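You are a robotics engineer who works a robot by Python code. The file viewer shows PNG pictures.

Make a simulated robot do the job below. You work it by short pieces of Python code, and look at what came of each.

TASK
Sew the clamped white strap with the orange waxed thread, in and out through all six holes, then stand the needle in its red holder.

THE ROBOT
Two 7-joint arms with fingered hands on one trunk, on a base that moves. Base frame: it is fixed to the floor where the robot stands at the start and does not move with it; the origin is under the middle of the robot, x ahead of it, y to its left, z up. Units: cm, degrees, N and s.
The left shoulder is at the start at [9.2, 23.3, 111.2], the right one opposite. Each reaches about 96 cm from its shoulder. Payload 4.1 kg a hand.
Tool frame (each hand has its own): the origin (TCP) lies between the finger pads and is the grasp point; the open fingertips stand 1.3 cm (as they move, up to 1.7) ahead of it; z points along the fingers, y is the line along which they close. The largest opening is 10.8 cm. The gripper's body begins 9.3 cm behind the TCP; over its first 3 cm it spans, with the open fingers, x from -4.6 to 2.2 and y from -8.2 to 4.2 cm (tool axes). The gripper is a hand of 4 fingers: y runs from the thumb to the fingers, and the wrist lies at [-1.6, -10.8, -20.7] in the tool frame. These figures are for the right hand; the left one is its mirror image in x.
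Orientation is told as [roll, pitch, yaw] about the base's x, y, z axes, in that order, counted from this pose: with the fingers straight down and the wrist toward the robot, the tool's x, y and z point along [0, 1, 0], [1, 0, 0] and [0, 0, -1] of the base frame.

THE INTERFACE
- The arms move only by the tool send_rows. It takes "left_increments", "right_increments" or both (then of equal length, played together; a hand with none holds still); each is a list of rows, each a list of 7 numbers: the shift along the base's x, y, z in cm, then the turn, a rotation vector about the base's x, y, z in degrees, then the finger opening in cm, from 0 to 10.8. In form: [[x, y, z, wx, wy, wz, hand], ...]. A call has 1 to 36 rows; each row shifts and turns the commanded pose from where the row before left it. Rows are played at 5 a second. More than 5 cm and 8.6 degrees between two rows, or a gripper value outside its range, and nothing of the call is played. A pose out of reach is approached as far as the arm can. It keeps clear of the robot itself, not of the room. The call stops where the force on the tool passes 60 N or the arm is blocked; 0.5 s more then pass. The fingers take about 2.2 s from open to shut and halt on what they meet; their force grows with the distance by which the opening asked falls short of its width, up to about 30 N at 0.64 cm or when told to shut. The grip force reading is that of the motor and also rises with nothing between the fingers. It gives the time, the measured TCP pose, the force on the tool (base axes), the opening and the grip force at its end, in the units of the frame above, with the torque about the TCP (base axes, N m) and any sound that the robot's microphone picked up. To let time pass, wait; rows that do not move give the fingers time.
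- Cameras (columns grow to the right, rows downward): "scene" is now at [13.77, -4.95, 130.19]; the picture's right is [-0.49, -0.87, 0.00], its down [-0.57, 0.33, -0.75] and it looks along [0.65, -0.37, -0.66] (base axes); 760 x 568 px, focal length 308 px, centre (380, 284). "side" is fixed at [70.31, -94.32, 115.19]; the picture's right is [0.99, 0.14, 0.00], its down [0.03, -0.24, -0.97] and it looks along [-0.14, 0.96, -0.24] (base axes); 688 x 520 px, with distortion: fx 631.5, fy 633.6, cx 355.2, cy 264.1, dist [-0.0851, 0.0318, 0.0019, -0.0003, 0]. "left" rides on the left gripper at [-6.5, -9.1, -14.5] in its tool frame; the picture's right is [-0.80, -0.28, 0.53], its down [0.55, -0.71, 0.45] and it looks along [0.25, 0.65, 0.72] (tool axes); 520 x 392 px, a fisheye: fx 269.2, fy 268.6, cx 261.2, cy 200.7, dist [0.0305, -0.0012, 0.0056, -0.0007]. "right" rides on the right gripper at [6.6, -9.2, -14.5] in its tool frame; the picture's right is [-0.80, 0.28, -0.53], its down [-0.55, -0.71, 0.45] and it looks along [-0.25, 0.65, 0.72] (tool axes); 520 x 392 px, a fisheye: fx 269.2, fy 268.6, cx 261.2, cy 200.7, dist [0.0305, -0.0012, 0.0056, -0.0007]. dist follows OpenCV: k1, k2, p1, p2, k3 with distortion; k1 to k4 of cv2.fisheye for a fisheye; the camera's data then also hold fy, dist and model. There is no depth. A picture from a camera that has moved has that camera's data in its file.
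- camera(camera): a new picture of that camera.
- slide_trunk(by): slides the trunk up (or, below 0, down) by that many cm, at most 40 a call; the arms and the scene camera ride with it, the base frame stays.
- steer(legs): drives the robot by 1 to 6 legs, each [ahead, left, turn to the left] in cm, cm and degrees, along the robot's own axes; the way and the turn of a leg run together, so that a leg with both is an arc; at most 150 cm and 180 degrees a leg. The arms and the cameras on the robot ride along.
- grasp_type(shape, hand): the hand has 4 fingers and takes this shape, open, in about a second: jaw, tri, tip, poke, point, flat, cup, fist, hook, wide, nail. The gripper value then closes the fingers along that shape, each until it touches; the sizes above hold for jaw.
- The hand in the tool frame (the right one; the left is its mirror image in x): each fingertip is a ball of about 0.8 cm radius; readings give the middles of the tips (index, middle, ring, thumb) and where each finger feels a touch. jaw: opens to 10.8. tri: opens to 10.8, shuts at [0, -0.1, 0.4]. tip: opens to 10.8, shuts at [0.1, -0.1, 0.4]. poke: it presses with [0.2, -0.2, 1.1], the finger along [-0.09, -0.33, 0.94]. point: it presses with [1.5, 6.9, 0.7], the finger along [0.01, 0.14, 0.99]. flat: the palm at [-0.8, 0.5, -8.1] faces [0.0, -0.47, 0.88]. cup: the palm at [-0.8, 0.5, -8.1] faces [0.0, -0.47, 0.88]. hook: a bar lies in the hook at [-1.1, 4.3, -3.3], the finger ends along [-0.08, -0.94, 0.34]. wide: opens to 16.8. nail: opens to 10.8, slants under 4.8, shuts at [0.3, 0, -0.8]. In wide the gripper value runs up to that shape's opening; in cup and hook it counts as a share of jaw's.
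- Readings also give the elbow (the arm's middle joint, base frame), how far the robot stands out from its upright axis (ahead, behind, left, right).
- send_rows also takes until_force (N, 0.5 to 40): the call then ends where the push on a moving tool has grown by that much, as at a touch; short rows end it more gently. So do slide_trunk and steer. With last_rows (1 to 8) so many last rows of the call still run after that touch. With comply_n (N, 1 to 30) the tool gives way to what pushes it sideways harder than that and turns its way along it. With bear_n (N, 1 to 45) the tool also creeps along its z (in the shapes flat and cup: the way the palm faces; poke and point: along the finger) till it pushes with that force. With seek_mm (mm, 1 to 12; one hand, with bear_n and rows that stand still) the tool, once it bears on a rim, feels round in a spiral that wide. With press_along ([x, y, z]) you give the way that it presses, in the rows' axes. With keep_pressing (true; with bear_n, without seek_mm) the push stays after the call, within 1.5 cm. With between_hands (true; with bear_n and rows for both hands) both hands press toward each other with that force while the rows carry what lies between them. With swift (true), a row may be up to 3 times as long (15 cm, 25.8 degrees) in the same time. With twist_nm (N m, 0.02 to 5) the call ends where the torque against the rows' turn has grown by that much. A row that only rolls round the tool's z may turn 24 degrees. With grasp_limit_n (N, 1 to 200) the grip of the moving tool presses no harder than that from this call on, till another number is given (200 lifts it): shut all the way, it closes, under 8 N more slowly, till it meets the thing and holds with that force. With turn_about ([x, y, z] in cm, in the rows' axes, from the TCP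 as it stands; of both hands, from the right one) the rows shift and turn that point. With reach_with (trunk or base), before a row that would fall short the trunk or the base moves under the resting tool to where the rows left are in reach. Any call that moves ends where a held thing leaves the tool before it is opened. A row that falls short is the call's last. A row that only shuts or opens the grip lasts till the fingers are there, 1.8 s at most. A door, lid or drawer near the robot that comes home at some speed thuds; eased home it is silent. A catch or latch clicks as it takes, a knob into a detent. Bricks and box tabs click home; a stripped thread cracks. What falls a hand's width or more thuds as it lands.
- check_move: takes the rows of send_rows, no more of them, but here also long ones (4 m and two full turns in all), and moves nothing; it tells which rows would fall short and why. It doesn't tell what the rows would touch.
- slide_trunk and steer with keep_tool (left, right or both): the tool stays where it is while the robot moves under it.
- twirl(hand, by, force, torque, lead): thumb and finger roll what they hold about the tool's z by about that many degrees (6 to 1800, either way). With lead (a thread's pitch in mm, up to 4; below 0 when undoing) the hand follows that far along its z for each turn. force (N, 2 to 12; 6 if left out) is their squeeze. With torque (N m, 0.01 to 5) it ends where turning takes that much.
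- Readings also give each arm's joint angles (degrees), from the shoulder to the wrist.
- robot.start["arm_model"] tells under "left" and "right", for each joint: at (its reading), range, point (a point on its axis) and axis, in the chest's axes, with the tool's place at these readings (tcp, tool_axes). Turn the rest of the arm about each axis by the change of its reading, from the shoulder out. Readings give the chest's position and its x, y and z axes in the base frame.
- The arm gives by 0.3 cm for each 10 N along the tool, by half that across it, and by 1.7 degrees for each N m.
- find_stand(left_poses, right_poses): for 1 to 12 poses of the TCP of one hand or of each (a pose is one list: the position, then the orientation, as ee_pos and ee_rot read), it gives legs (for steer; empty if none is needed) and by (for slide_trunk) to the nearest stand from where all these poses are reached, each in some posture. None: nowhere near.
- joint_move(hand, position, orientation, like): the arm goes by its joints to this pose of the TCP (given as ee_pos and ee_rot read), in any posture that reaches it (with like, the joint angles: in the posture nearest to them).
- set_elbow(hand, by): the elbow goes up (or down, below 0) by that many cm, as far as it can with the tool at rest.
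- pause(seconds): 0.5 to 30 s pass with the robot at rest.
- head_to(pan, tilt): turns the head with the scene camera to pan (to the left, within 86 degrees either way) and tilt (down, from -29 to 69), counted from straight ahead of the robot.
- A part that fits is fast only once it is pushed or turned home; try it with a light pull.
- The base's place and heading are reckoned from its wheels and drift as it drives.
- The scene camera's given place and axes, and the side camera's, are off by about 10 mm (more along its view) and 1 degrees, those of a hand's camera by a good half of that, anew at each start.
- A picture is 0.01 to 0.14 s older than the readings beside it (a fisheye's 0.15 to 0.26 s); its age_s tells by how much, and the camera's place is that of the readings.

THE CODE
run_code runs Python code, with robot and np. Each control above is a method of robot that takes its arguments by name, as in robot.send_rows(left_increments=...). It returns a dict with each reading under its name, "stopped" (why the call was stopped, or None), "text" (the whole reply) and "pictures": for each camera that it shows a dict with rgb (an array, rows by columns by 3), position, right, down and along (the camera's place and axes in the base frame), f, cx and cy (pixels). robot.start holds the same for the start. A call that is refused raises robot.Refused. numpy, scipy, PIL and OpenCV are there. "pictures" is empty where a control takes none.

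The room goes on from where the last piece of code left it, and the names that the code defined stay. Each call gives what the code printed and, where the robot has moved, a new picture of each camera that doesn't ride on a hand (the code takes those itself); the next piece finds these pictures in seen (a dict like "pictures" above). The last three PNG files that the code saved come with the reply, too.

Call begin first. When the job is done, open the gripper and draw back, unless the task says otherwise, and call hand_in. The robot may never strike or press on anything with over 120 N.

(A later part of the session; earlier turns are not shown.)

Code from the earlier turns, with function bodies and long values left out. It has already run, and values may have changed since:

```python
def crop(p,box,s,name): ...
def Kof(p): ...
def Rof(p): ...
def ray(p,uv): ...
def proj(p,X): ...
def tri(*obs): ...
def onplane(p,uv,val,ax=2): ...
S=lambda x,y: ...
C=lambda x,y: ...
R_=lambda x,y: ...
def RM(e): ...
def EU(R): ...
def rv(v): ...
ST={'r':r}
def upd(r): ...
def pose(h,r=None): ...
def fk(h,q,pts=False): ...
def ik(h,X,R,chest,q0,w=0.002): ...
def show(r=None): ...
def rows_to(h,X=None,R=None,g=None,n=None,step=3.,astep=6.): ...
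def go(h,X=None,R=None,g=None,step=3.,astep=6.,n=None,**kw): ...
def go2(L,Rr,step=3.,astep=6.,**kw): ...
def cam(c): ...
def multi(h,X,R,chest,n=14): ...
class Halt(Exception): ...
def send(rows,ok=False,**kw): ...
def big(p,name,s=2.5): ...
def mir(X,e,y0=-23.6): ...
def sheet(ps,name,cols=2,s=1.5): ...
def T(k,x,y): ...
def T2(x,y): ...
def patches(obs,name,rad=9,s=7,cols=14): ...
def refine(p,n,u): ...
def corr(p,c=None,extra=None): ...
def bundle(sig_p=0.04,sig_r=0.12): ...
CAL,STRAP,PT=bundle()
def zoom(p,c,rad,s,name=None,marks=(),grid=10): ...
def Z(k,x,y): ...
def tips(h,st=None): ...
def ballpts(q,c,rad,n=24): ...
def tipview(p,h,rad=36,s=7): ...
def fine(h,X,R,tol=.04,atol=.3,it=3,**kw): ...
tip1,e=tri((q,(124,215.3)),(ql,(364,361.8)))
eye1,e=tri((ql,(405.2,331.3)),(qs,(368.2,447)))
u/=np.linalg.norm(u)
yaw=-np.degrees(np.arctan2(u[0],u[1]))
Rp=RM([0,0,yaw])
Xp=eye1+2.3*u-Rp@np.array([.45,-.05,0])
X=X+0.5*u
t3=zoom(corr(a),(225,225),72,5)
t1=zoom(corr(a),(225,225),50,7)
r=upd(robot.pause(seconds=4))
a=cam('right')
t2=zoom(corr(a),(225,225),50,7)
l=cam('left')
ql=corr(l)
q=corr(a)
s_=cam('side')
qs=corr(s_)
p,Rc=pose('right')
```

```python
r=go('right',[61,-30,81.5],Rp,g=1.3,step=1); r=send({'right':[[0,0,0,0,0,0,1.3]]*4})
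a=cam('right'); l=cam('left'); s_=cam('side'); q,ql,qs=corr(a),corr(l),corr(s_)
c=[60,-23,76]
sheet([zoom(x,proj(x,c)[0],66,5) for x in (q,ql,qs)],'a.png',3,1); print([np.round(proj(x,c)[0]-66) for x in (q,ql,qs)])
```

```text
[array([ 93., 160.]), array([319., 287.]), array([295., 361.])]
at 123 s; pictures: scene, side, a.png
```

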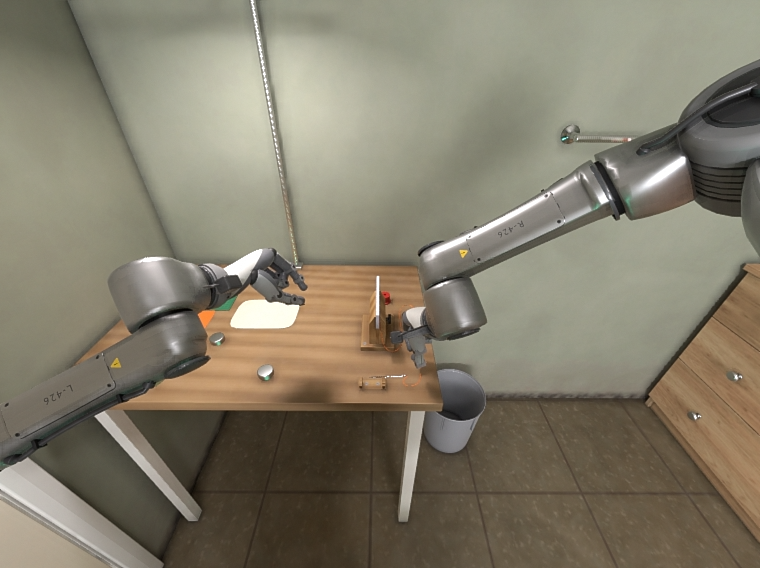

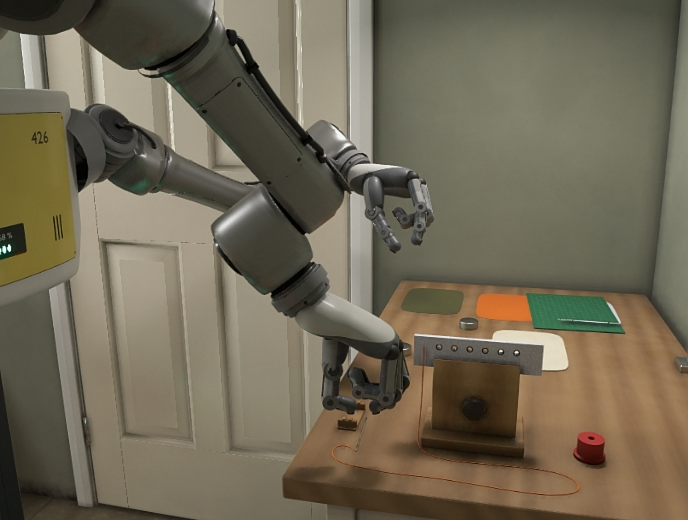

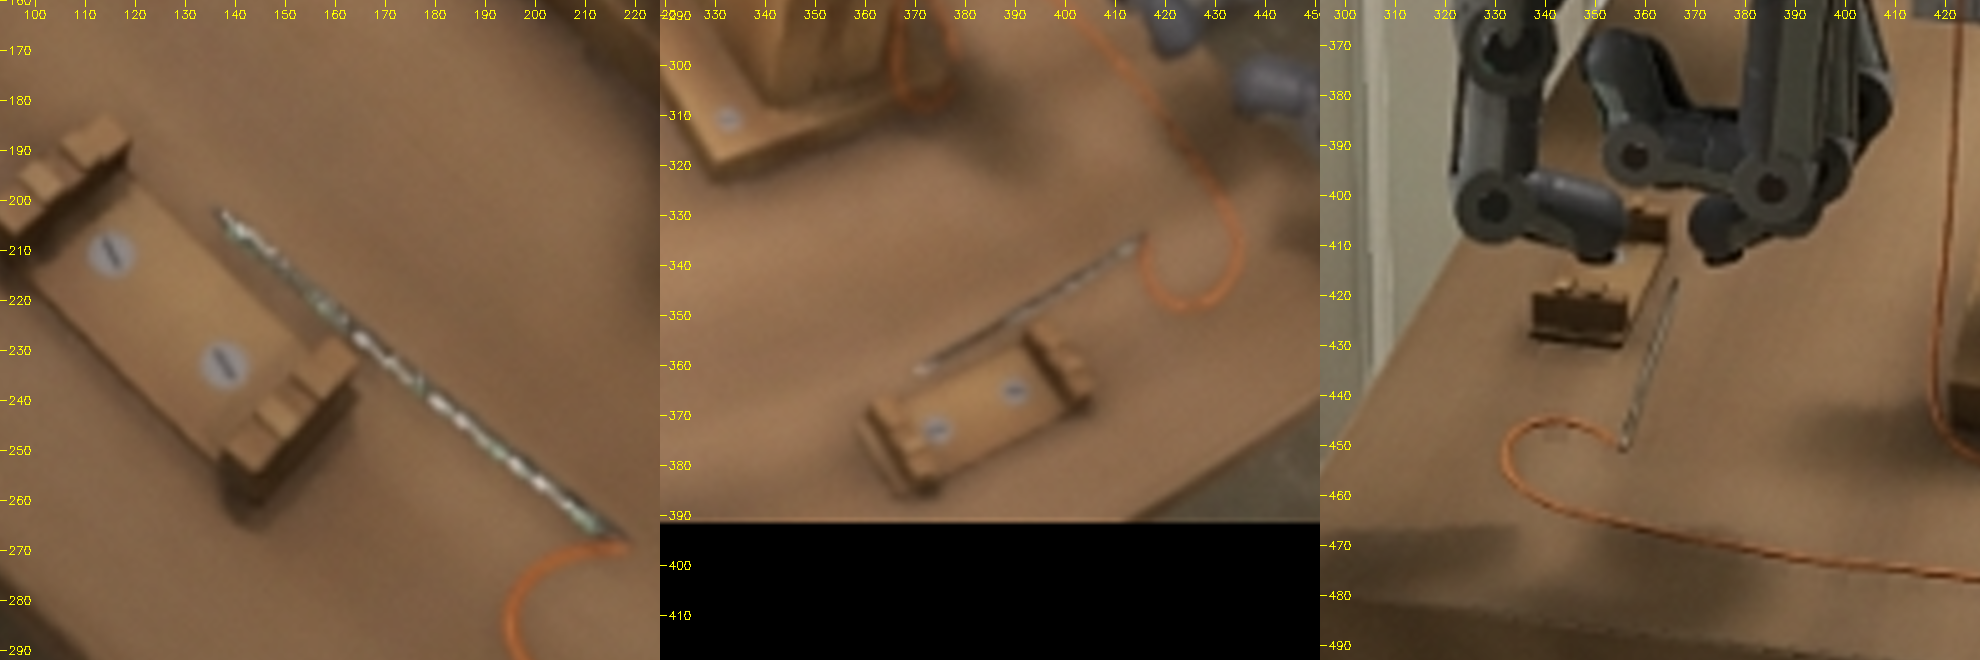

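```python
tip1,e=tri((q,(136.4,201.8)),(ql,(369.8,361.6)),(qs,(366.2,416.4))); print(tip1,e)
eye1,e=tri((q,(218.4,268.6)),(ql,(416.2,334.4)),(qs,(355.6,450.8))); print(eye1,e,np.linalg.norm(tip1-eye1))
print('groove',tri((q,(93+280/5,160+412/5)),(qs,(295+(1587-1320)/5,361+290/5))))
u=(tip1-eye1); u[2]=0; u/=np.linalg.norm(u); yaw=-np.degrees(np.arctan2(u[0],u[1])); print(yaw)
Rp=RM([0,0,yaw-3]); pin=eye1+u*(-24.95-eye1[1])/u[1]; print('s',np.linalg.norm(pin-eye1))
Xp=pin-Rp@np.array([.42,-.05,0]); Xp[2]=78; print(Xp)
r=go('right',[Xp[0],Xp[1],79.5],Rp,step=1,astep=3); r=go('right',Xp,Rp,step=.6); fine('right',Xp,Rp,tol=.08)
X=Xp.copy(); X[2]=76.35
r=go('right',X,Rp,step=.4,until_force=3,ok=True); fine('right',X,Rp,tol=.08); show()
a=cam('right'); s_=cam('side'); q=corr(a)
sheet([zoom(q,proj(q,Xp)[0],60,6),zoom(corr(s_),proj(corr(s_),Xp)[0],60,6)],'a.png',2,1)
```

```text
[ 60.22 -20.44  76.08] [0.08 0.14 0.07]
[ 60.04 -28.74  76.01] [0.15 0.2  0.08] 8.306909608791399
groove (array([ 58.24, -23.17,  76.93]), array([0.17, 0.17]))
-1.2400419905680564
s 3.7949631707345546
[ 60.14 -25.37  78.  ]
t 131.6 stopped None
  left [64.11, -8.08, 96.99] [-35.2, -19.9, -4.2] F [0.5, 0.2, 0.9] w 1.35 gf 0.1 tip q [33.9, 57.5, -30.8, 133.8, 33.5, -57.3, 79.2] elb [32.52, 32.37, 93.84]
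  right [60.16, -25.4, 76.41] [0.2, 0.1, -4.4] F [-0.6, 0.0, 1.0] w 1.4 gf 0.1 nail q [105.9, 30.0, -115.7, 101.7, -123.3, 53.6, -67.2] elb [45.37, -48.33, 122.04]
at 132 s; pictures: scene, side, a.png
```

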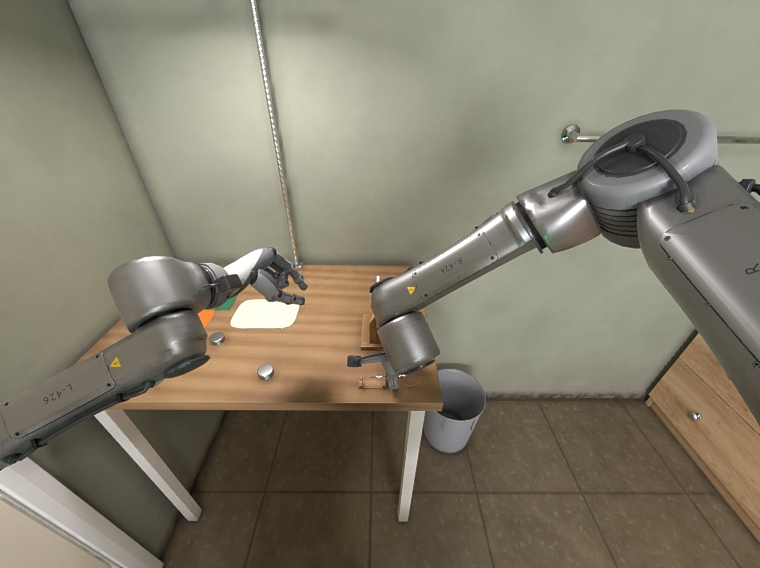

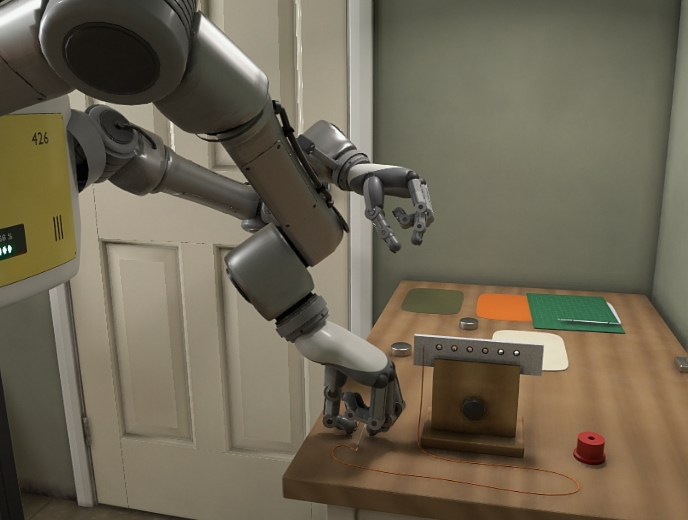

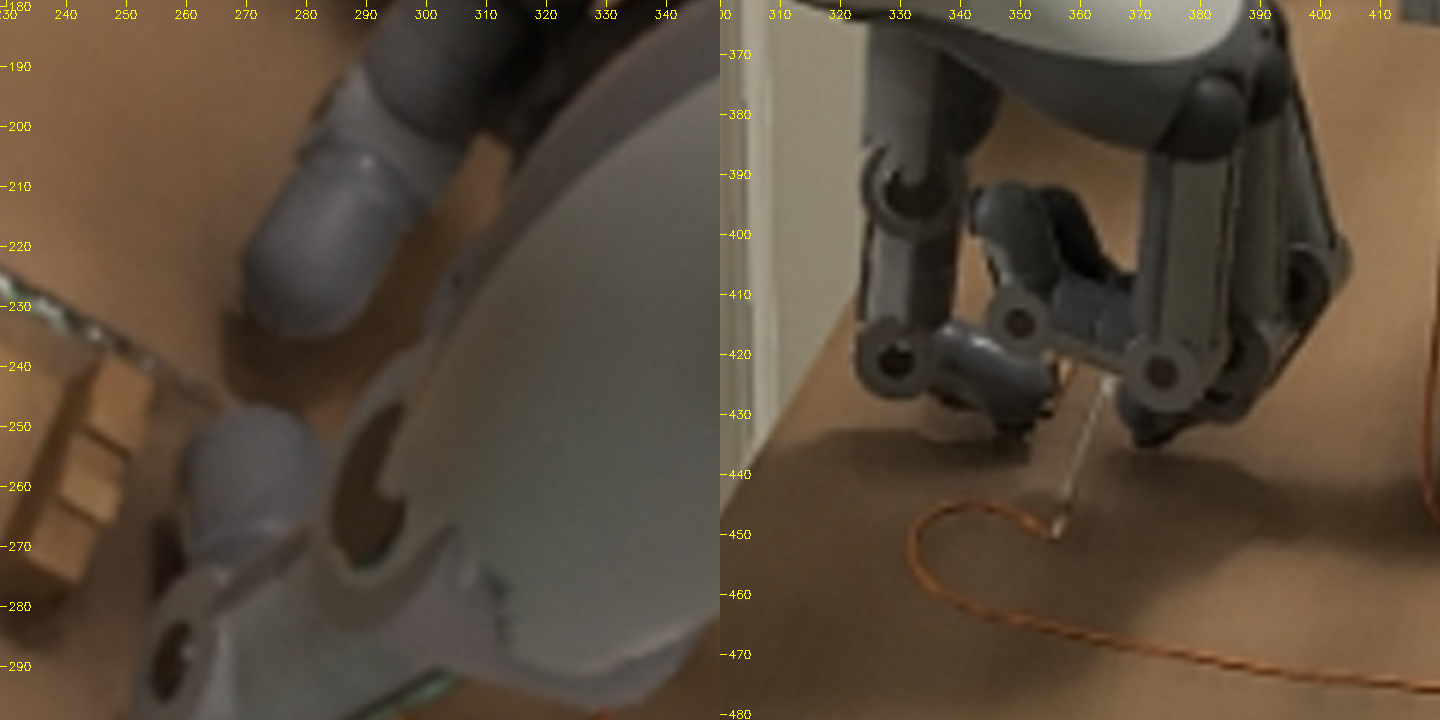

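```python
def tinfo(h,r=None):
    r=r or ST['r']; t=np.array(r[h+'_fingertips']); tc=r.get(h+'_touch')
    print(h,r[h+'_ee_pos'],'gf',r[h+'_gripper_force'],'w',r[h+'_gripper_width'],'tips',t[0],t[3],'touch',None if tc is None else [x for x in tc],'F',r.get(h+'_mean force',r[h+'_wrist_force']))
r=send({'right':[[0,0,0,0,0,0,1.3]]*10},bear_n=3,ok=True); tinfo('right')
r=send({'right':[[0,0,0,0,0,0,0]]*8},bear_n=3,grasp_limit_n=7,ok=True); tinfo('right')
a=cam('right'); t1=zoom(corr(a),(235,235),60,6); s_=cam('side'); t2=zoom(corr(s_),(362,425),36,10)
r=send({'right':[[0,0,.5,0,0,0,0]]*4},ok=True); tinfo('right')
a=cam('right'); t3=zoom(corr(a),(235,235),60,6); l=cam('left'); ql=corr(l)
sheet([t1,t2,t3,zoom(ql,proj(ql,[60.3,-24,77])[0],60,6)],'a.png',2,1)
```

```text
right [60.23, -25.39, 76.14] gf 0.0 w 1.23 tips [ 0.24  1.41 -0.72] [ 0.09 -1.55 -0.87] touch [[0.58, 1.13, 0.07], None, None, None] F [0.25, -0.14, 2.2]
right [60.13, -25.36, 76.16] gf 5.1 w 0.0 tips [ 0.41  0.53 -0.84] [ 0.21 -0.6  -0.94] touch None F [0.82, -0.2, 2.77]
right [60.15, -25.49, 77.92] gf 7.3 w 0.0 tips [ 0.41  0.53 -0.84] [ 0.21 -0.6  -0.94] touch None F [1.0, -0.3, 0.0]
at 137 s; pictures: scene, side, a.png
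```

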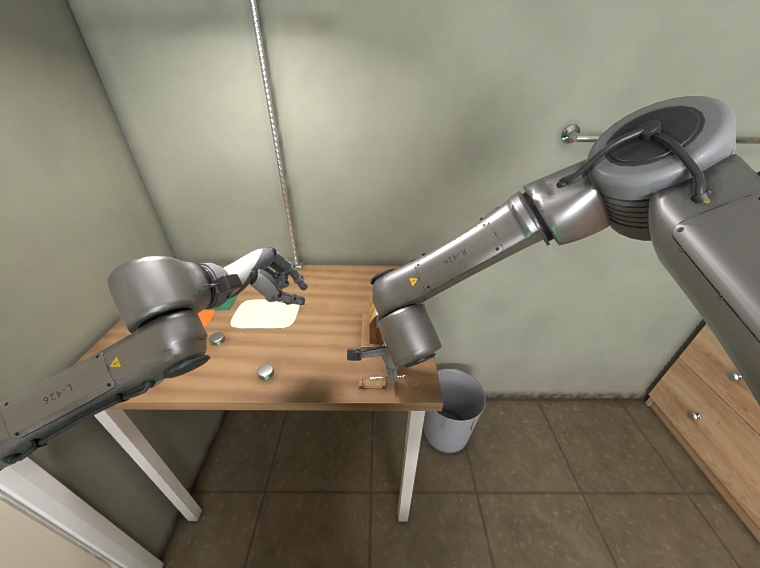

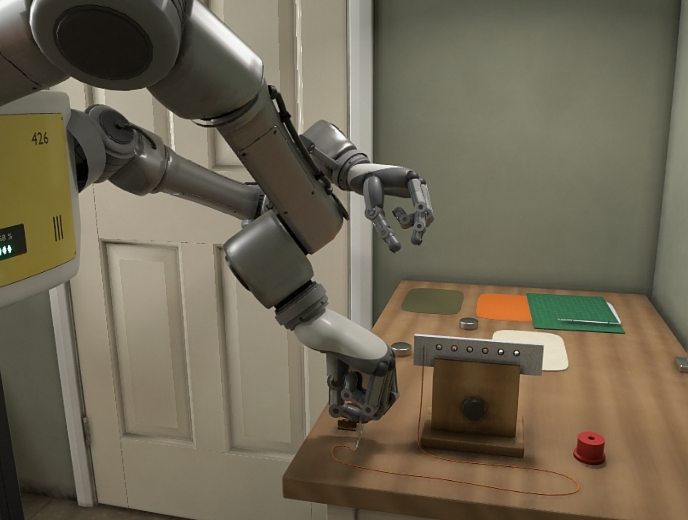

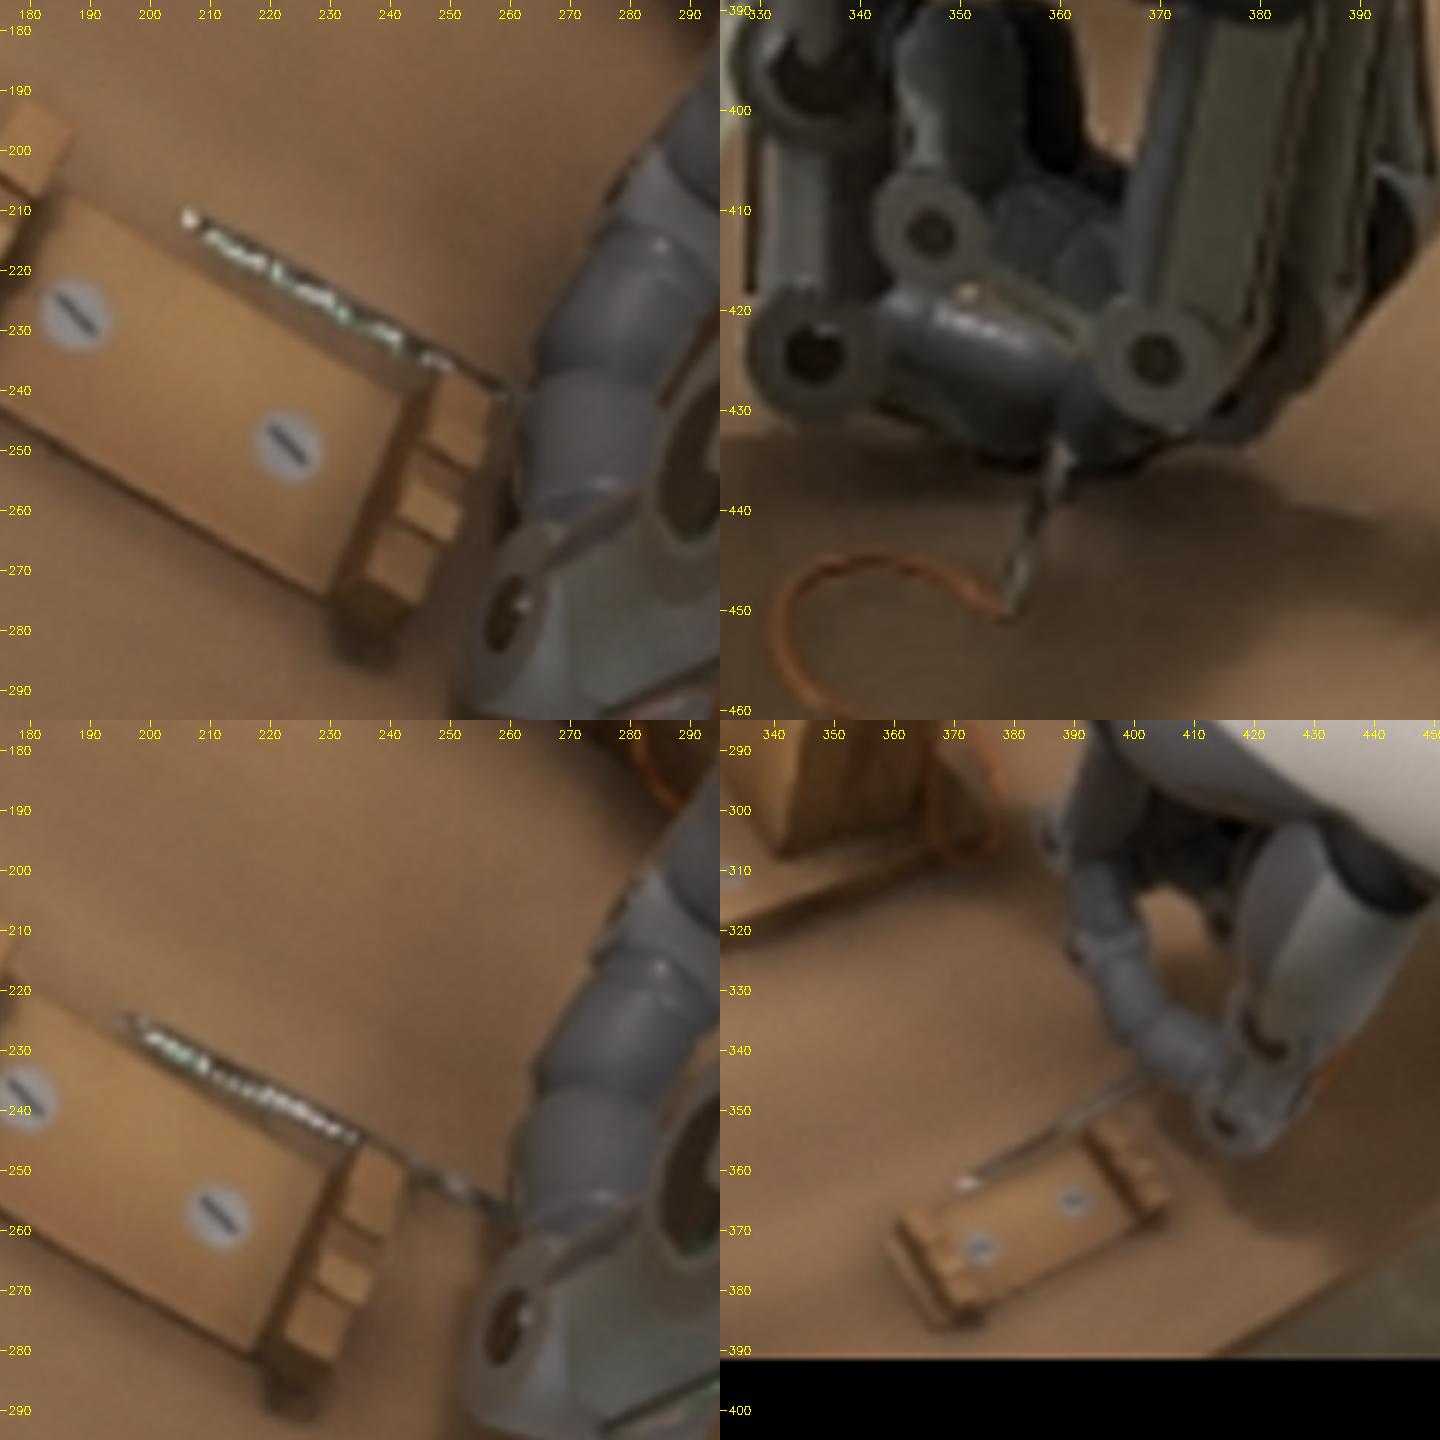

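```python
r=send({'right':[[0,0,0,0,0,0,1.2]]*4})
Rp=RM([0,-3,-5]); X=np.array([60.08,-25.4,76.3])
r=go('right',X,Rp,step=.5); fine('right',X,Rp,tol=.08,it=2)
for z in (76.1,75.95,75.85):
    X[2]=z; r=go('right',X,Rp,n=1); r=send({'right':[[0,0,0,0,0,0,1.2]]*3}); tinfo('right')
    if r['right_mean force'][2]>4.5: break
s_=cam('side'); t0=zoom(corr(s_),(362,425),30,12)
r=send({'right':[[0,0,0,0,0,0,0]]*8},bear_n=4,grasp_limit_n=9,ok=True); tinfo('right')
a=cam('right'); q=corr(a); t1=zoom(q,(235,235),60,6); s_=cam('side'); t2=zoom(corr(s_),(362,425),30,12)
sheet([t0,t2,t1],'a.png',3,1)
```

```text
right [59.94, -25.64, 76.07] gf 0.1 w 1.38 tips [ 0.33  1.32 -0.86] [ 0.07 -1.47 -0.91] touch None F [-0.11, 0.07, -0.05]
right [60.15, -25.31, 76.05] gf 0.2 w 1.19 tips [ 0.35  1.27 -0.69] [ 0.07 -1.47 -0.91] touch [[0.58, 0.98, 0.12], None, None, [0.58, -0.92, 0.0]] F [-0.62, -0.93, 2.78]
right [60.19, -25.34, 76.05] gf 0.1 w 1.21 tips [ 0.24  1.49 -0.67] [ 0.07 -1.52 -0.9 ] touch [[0.61, 1.14, 0.1], None, None, [0.62, -0.95, 0.02]] F [0.33, 1.09, 6.61]
right [60.22, -25.34, 76.08] gf 9.3 w 0.02 tips [ 0.36  0.65 -0.84] [ 0.23 -0.71 -0.92] touch [[0.19, 0.04, -0.34], None, None, [0.01, -0.08, -0.46]] F [0.73, -0.29, 4.04]
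at 147 s; pictures: scene, side
```

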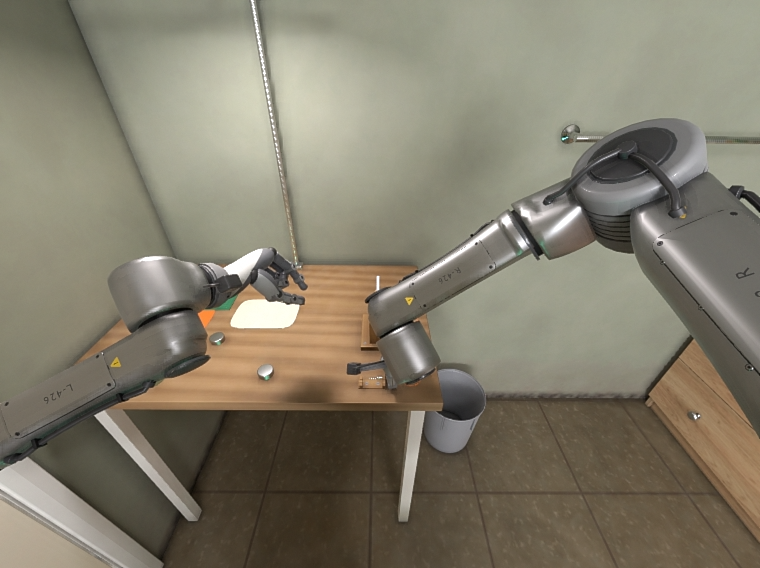

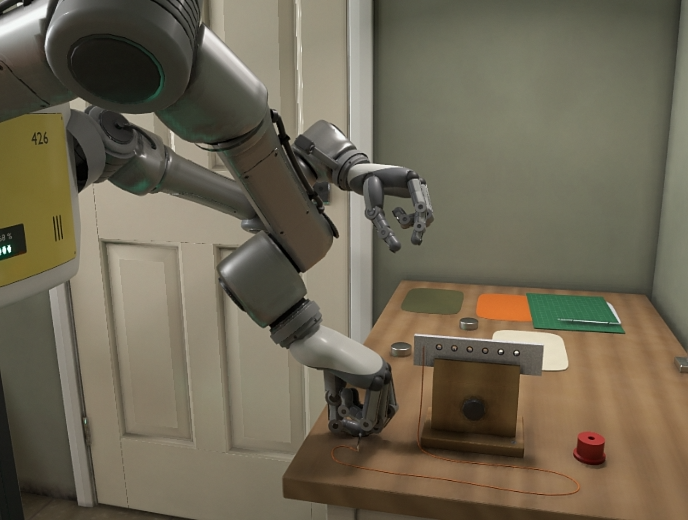

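```python
l=cam('left'); ql=corr(l); t3=zoom(ql,proj(ql,[60.3,-24,77])[0],45,8); print(np.round(proj(ql,[60.3,-24,77])[0]-45))
sheet([t2,t1,t3],'a.png',2,1)
```

```text
[346. 299.]
at 147 s; pictures: a.png
```

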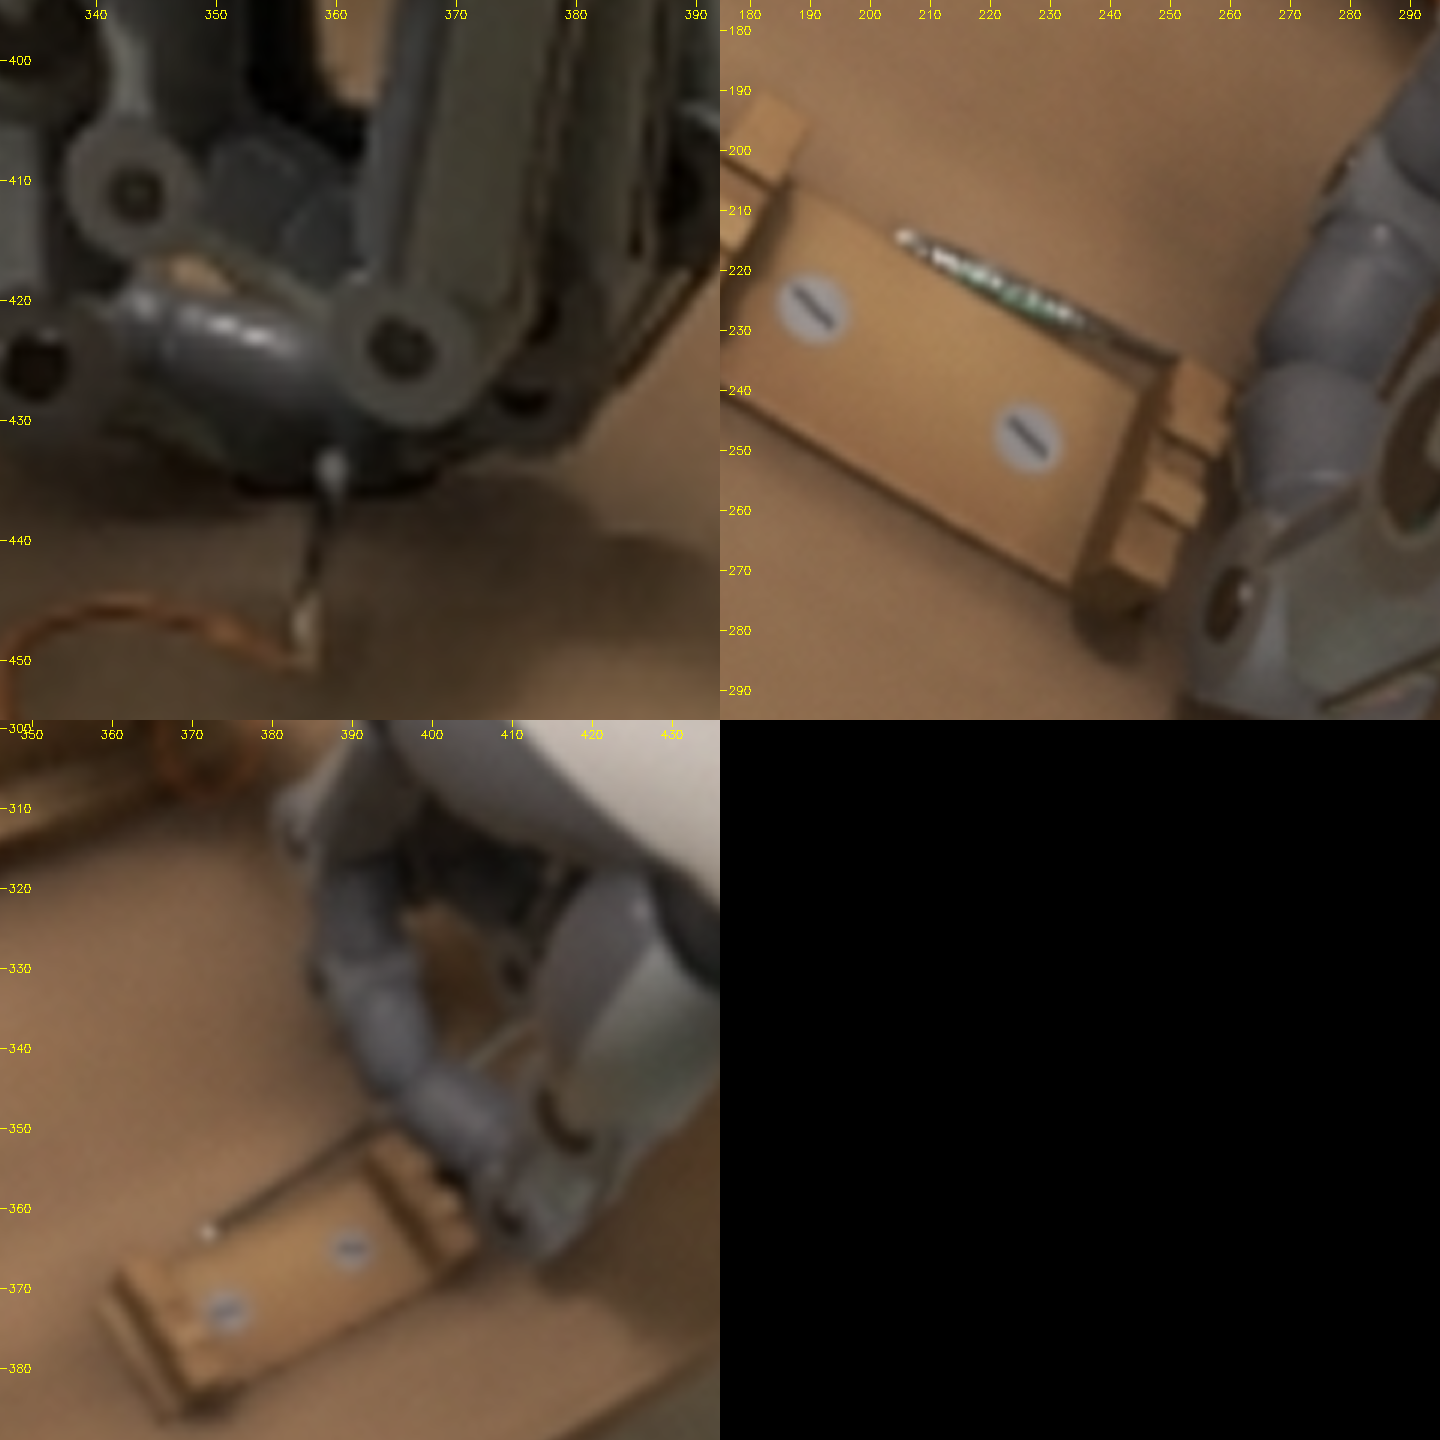

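```python
r=send({'right':[[0,0,.55,0,0,0,0]]*4},ok=True); tinfo('right')
a=cam('right'); q=corr(a); l=cam('left'); ql=corr(l); s_=cam('side'); qs=corr(s_)
sheet([zoom(q,(235,235),55,6),zoom(ql,(400,335),55,6),zoom(qs,(362,425),33,10)],'a.png',3,1)
```

```text
right [60.1, -25.45, 78.07] gf 8.5 w 0.02 tips [ 0.36  0.65 -0.84] [ 0.2  -0.62 -0.98] touch [[0.08, 0.05, -0.41], None, None, None] F [-0.6, 0.2, 0.1]
at 148 s; pictures: scene, side, a.png
```

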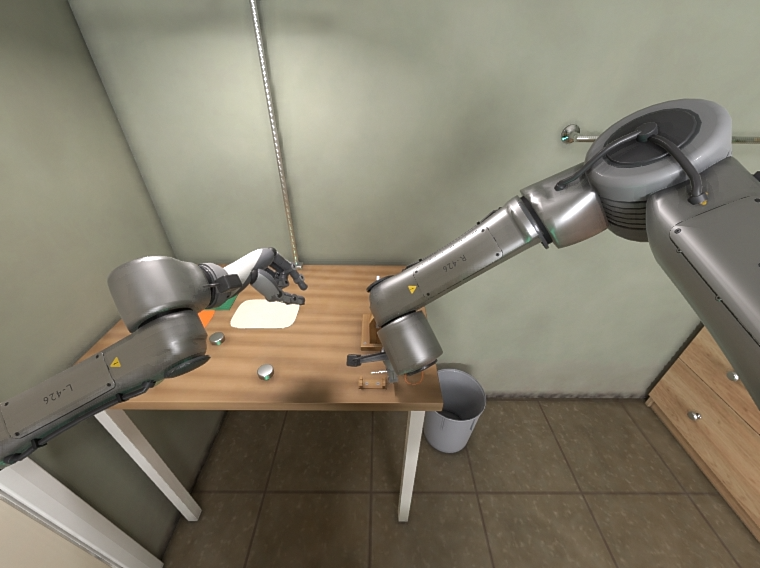

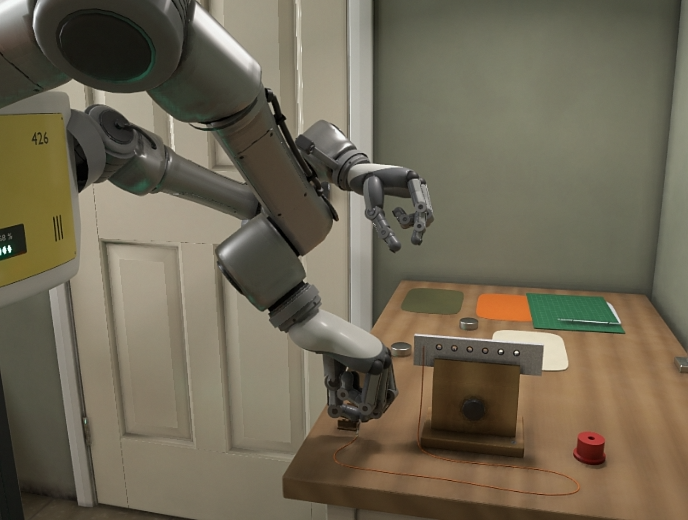

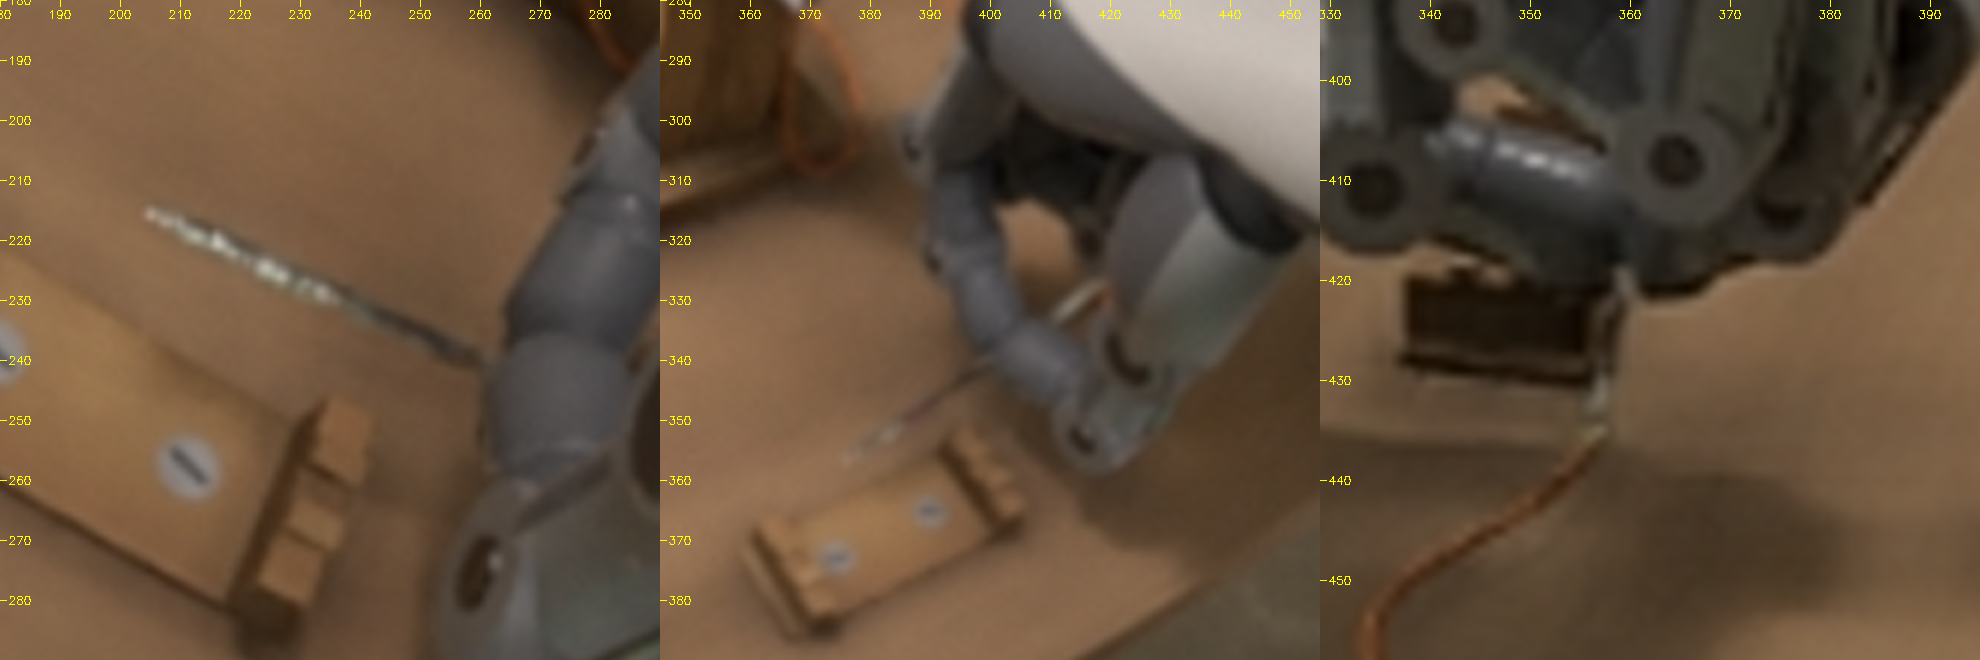

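```python
tp,e1=tri((q,(203.8,214.8)),(ql,(375.3,357.5))); ey,e2=tri((ql,(419.3,326.3)),(qs,(357,436))); print(tp,e1,ey,e2)
u=(tp-ey)/np.linalg.norm(tp-ey); p,Rc=pose('right')
yw=-np.degrees(np.arctan2(u[0],u[1])); print('needle yaw',yw)
pin=ey+u*np.dot(p+Rc@np.array([.35,0,0])-ey,u); pin_t=Rc.T@(pin-p); print(pin_t,np.linalg.norm(pin-ey))
cu=(PT['cL']-PT['cR']); cu[2]=0; cu/=np.linalg.norm(cu); cm=(PT['cL']+PT['cR'])/2
Rn=rv([0,0,-4.7-yw])@Rc; tgt=cm-0.8*cu; tgt[2]=pin[2]
Xn=tgt-Rn@pin_t; print(Xn,EU(Rn))
r=go('right',Xn,Rn,step=1.0); tinfo('right')
a=cam('right'); t1=zoom(corr(a),(235,235),55,6)
X=Xn.copy(); X[2]-= (pin[2]-77.55); r=go('right',X,Rn,step=.4); tinfo('right')
a=cam('right'); q=corr(a); l=cam('left'); ql=corr(l); s_=cam('side'); qs=corr(s_)
sheet([t1,zoom(q,(245,240),55,6),zoom(ql,(390,360),41,8),zoom(qs,(350,412),33,10)],'a.png',2,1)
```

```text
[ 59.51 -20.26  78.37] [0.07 0.07] [ 60.16 -28.75  77.87] [0.13 0.13]
needle yaw 4.338207548690673
[ 0.31 -0.24 -0.03] 3.643692162731276
[ 58.51 -22.07  78.07] [  0.3   -2.7  -14.04]
right [58.44, -22.01, 77.94] gf 8.6 w 0.02 tips [ 0.36  0.65 -0.84] [ 0.2  -0.62 -0.98] touch [[0.05, 0.14, -0.47], None, None, None] F [-0.5, 0.1, 0.2]
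right [58.47, -22.08, 77.63] gf 9.4 w 0.02 tips [ 0.36  0.65 -0.84] [ 0.2  -0.62 -0.98] touch [[0.11, 0.12, -0.46], None, None, None] F [0.8, 0.6, -0.2]
at 151 s; pictures: scene, side, a.png
```

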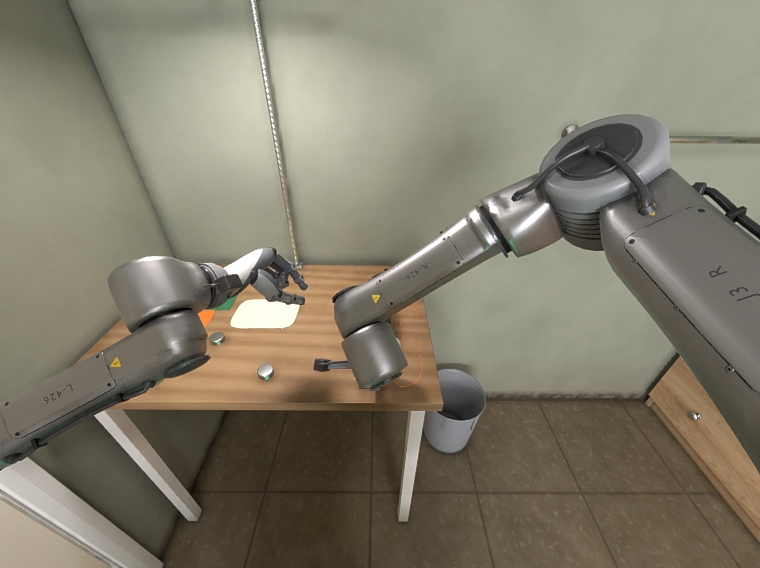

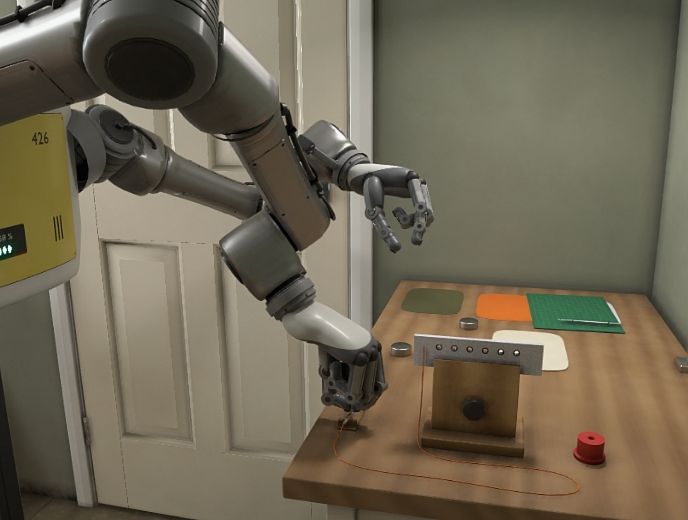

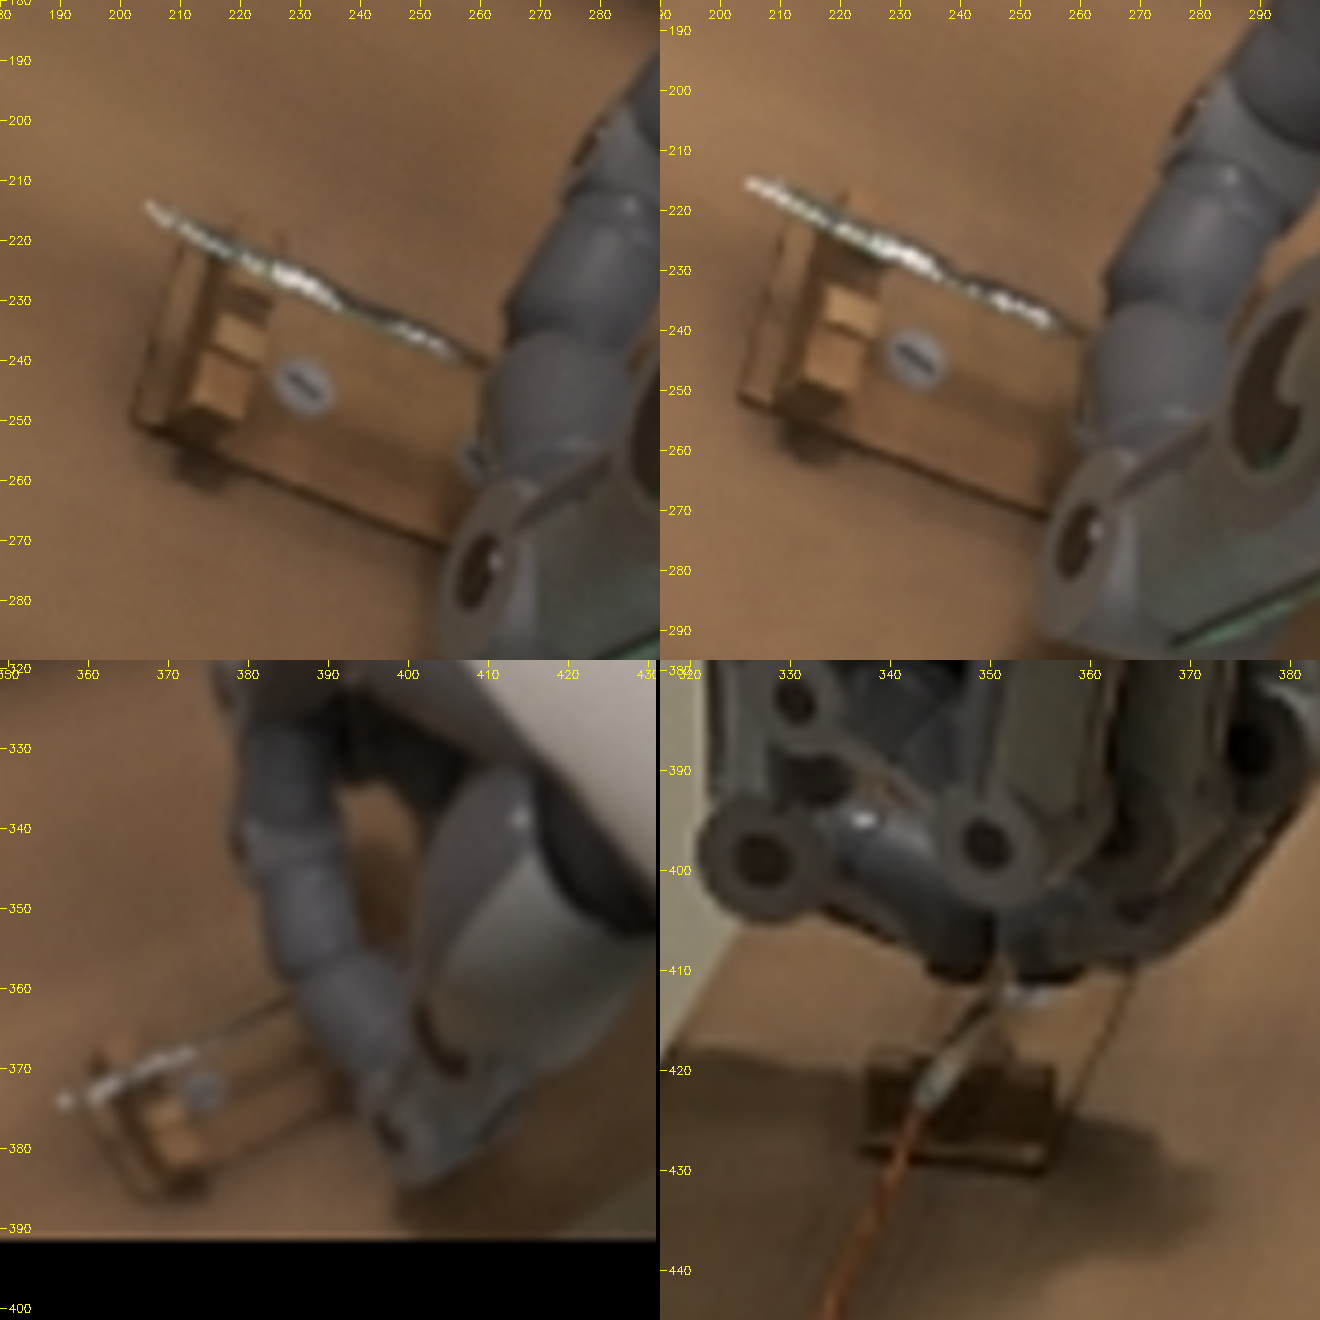

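```python
tp,e1=tri((q,(203.8,215.2)),(ql,(356,374.3))); print(tp,e1)
g1,e=tri((q,(222.5,231.5)),(ql,(369,373.3))); print('groove +y',g1,e)
print('eye', onplane(qs,(343.5,423.3),-25.3,1))
p,Rc=pose('right'); 
r=go('right',p+[0,0,-.45],Rc,n=2); tinfo('right')
a=cam('right'); t1=zoom(corr(a),(235,235),55,6); s_=cam('side'); qs=corr(s_); l=cam('left'); ql=corr(l)
sheet([t1,zoom(ql,(390,360),41,8),zoom(qs,(350,412),33,10)],'a.png',3,1)
```

```text
[ 58.94 -17.07  77.79] [0.06 0.06]
groove +y [ 58.15 -18.3   78.1 ] [0.1 0.1]
eye [ 58.13 -25.3   77.54]
right [58.52, -21.96, 77.15] gf 8.1 w 0.02 tips [ 0.36  0.65 -0.84] [ 0.2  -0.62 -0.98] touch [[0.06, 0.09, -0.34], None, None, [-0.01, -0.02, -0.35]] F [-0.9, -0.3, 3.9]
at 151 s; pictures: scene, side, a.png
```

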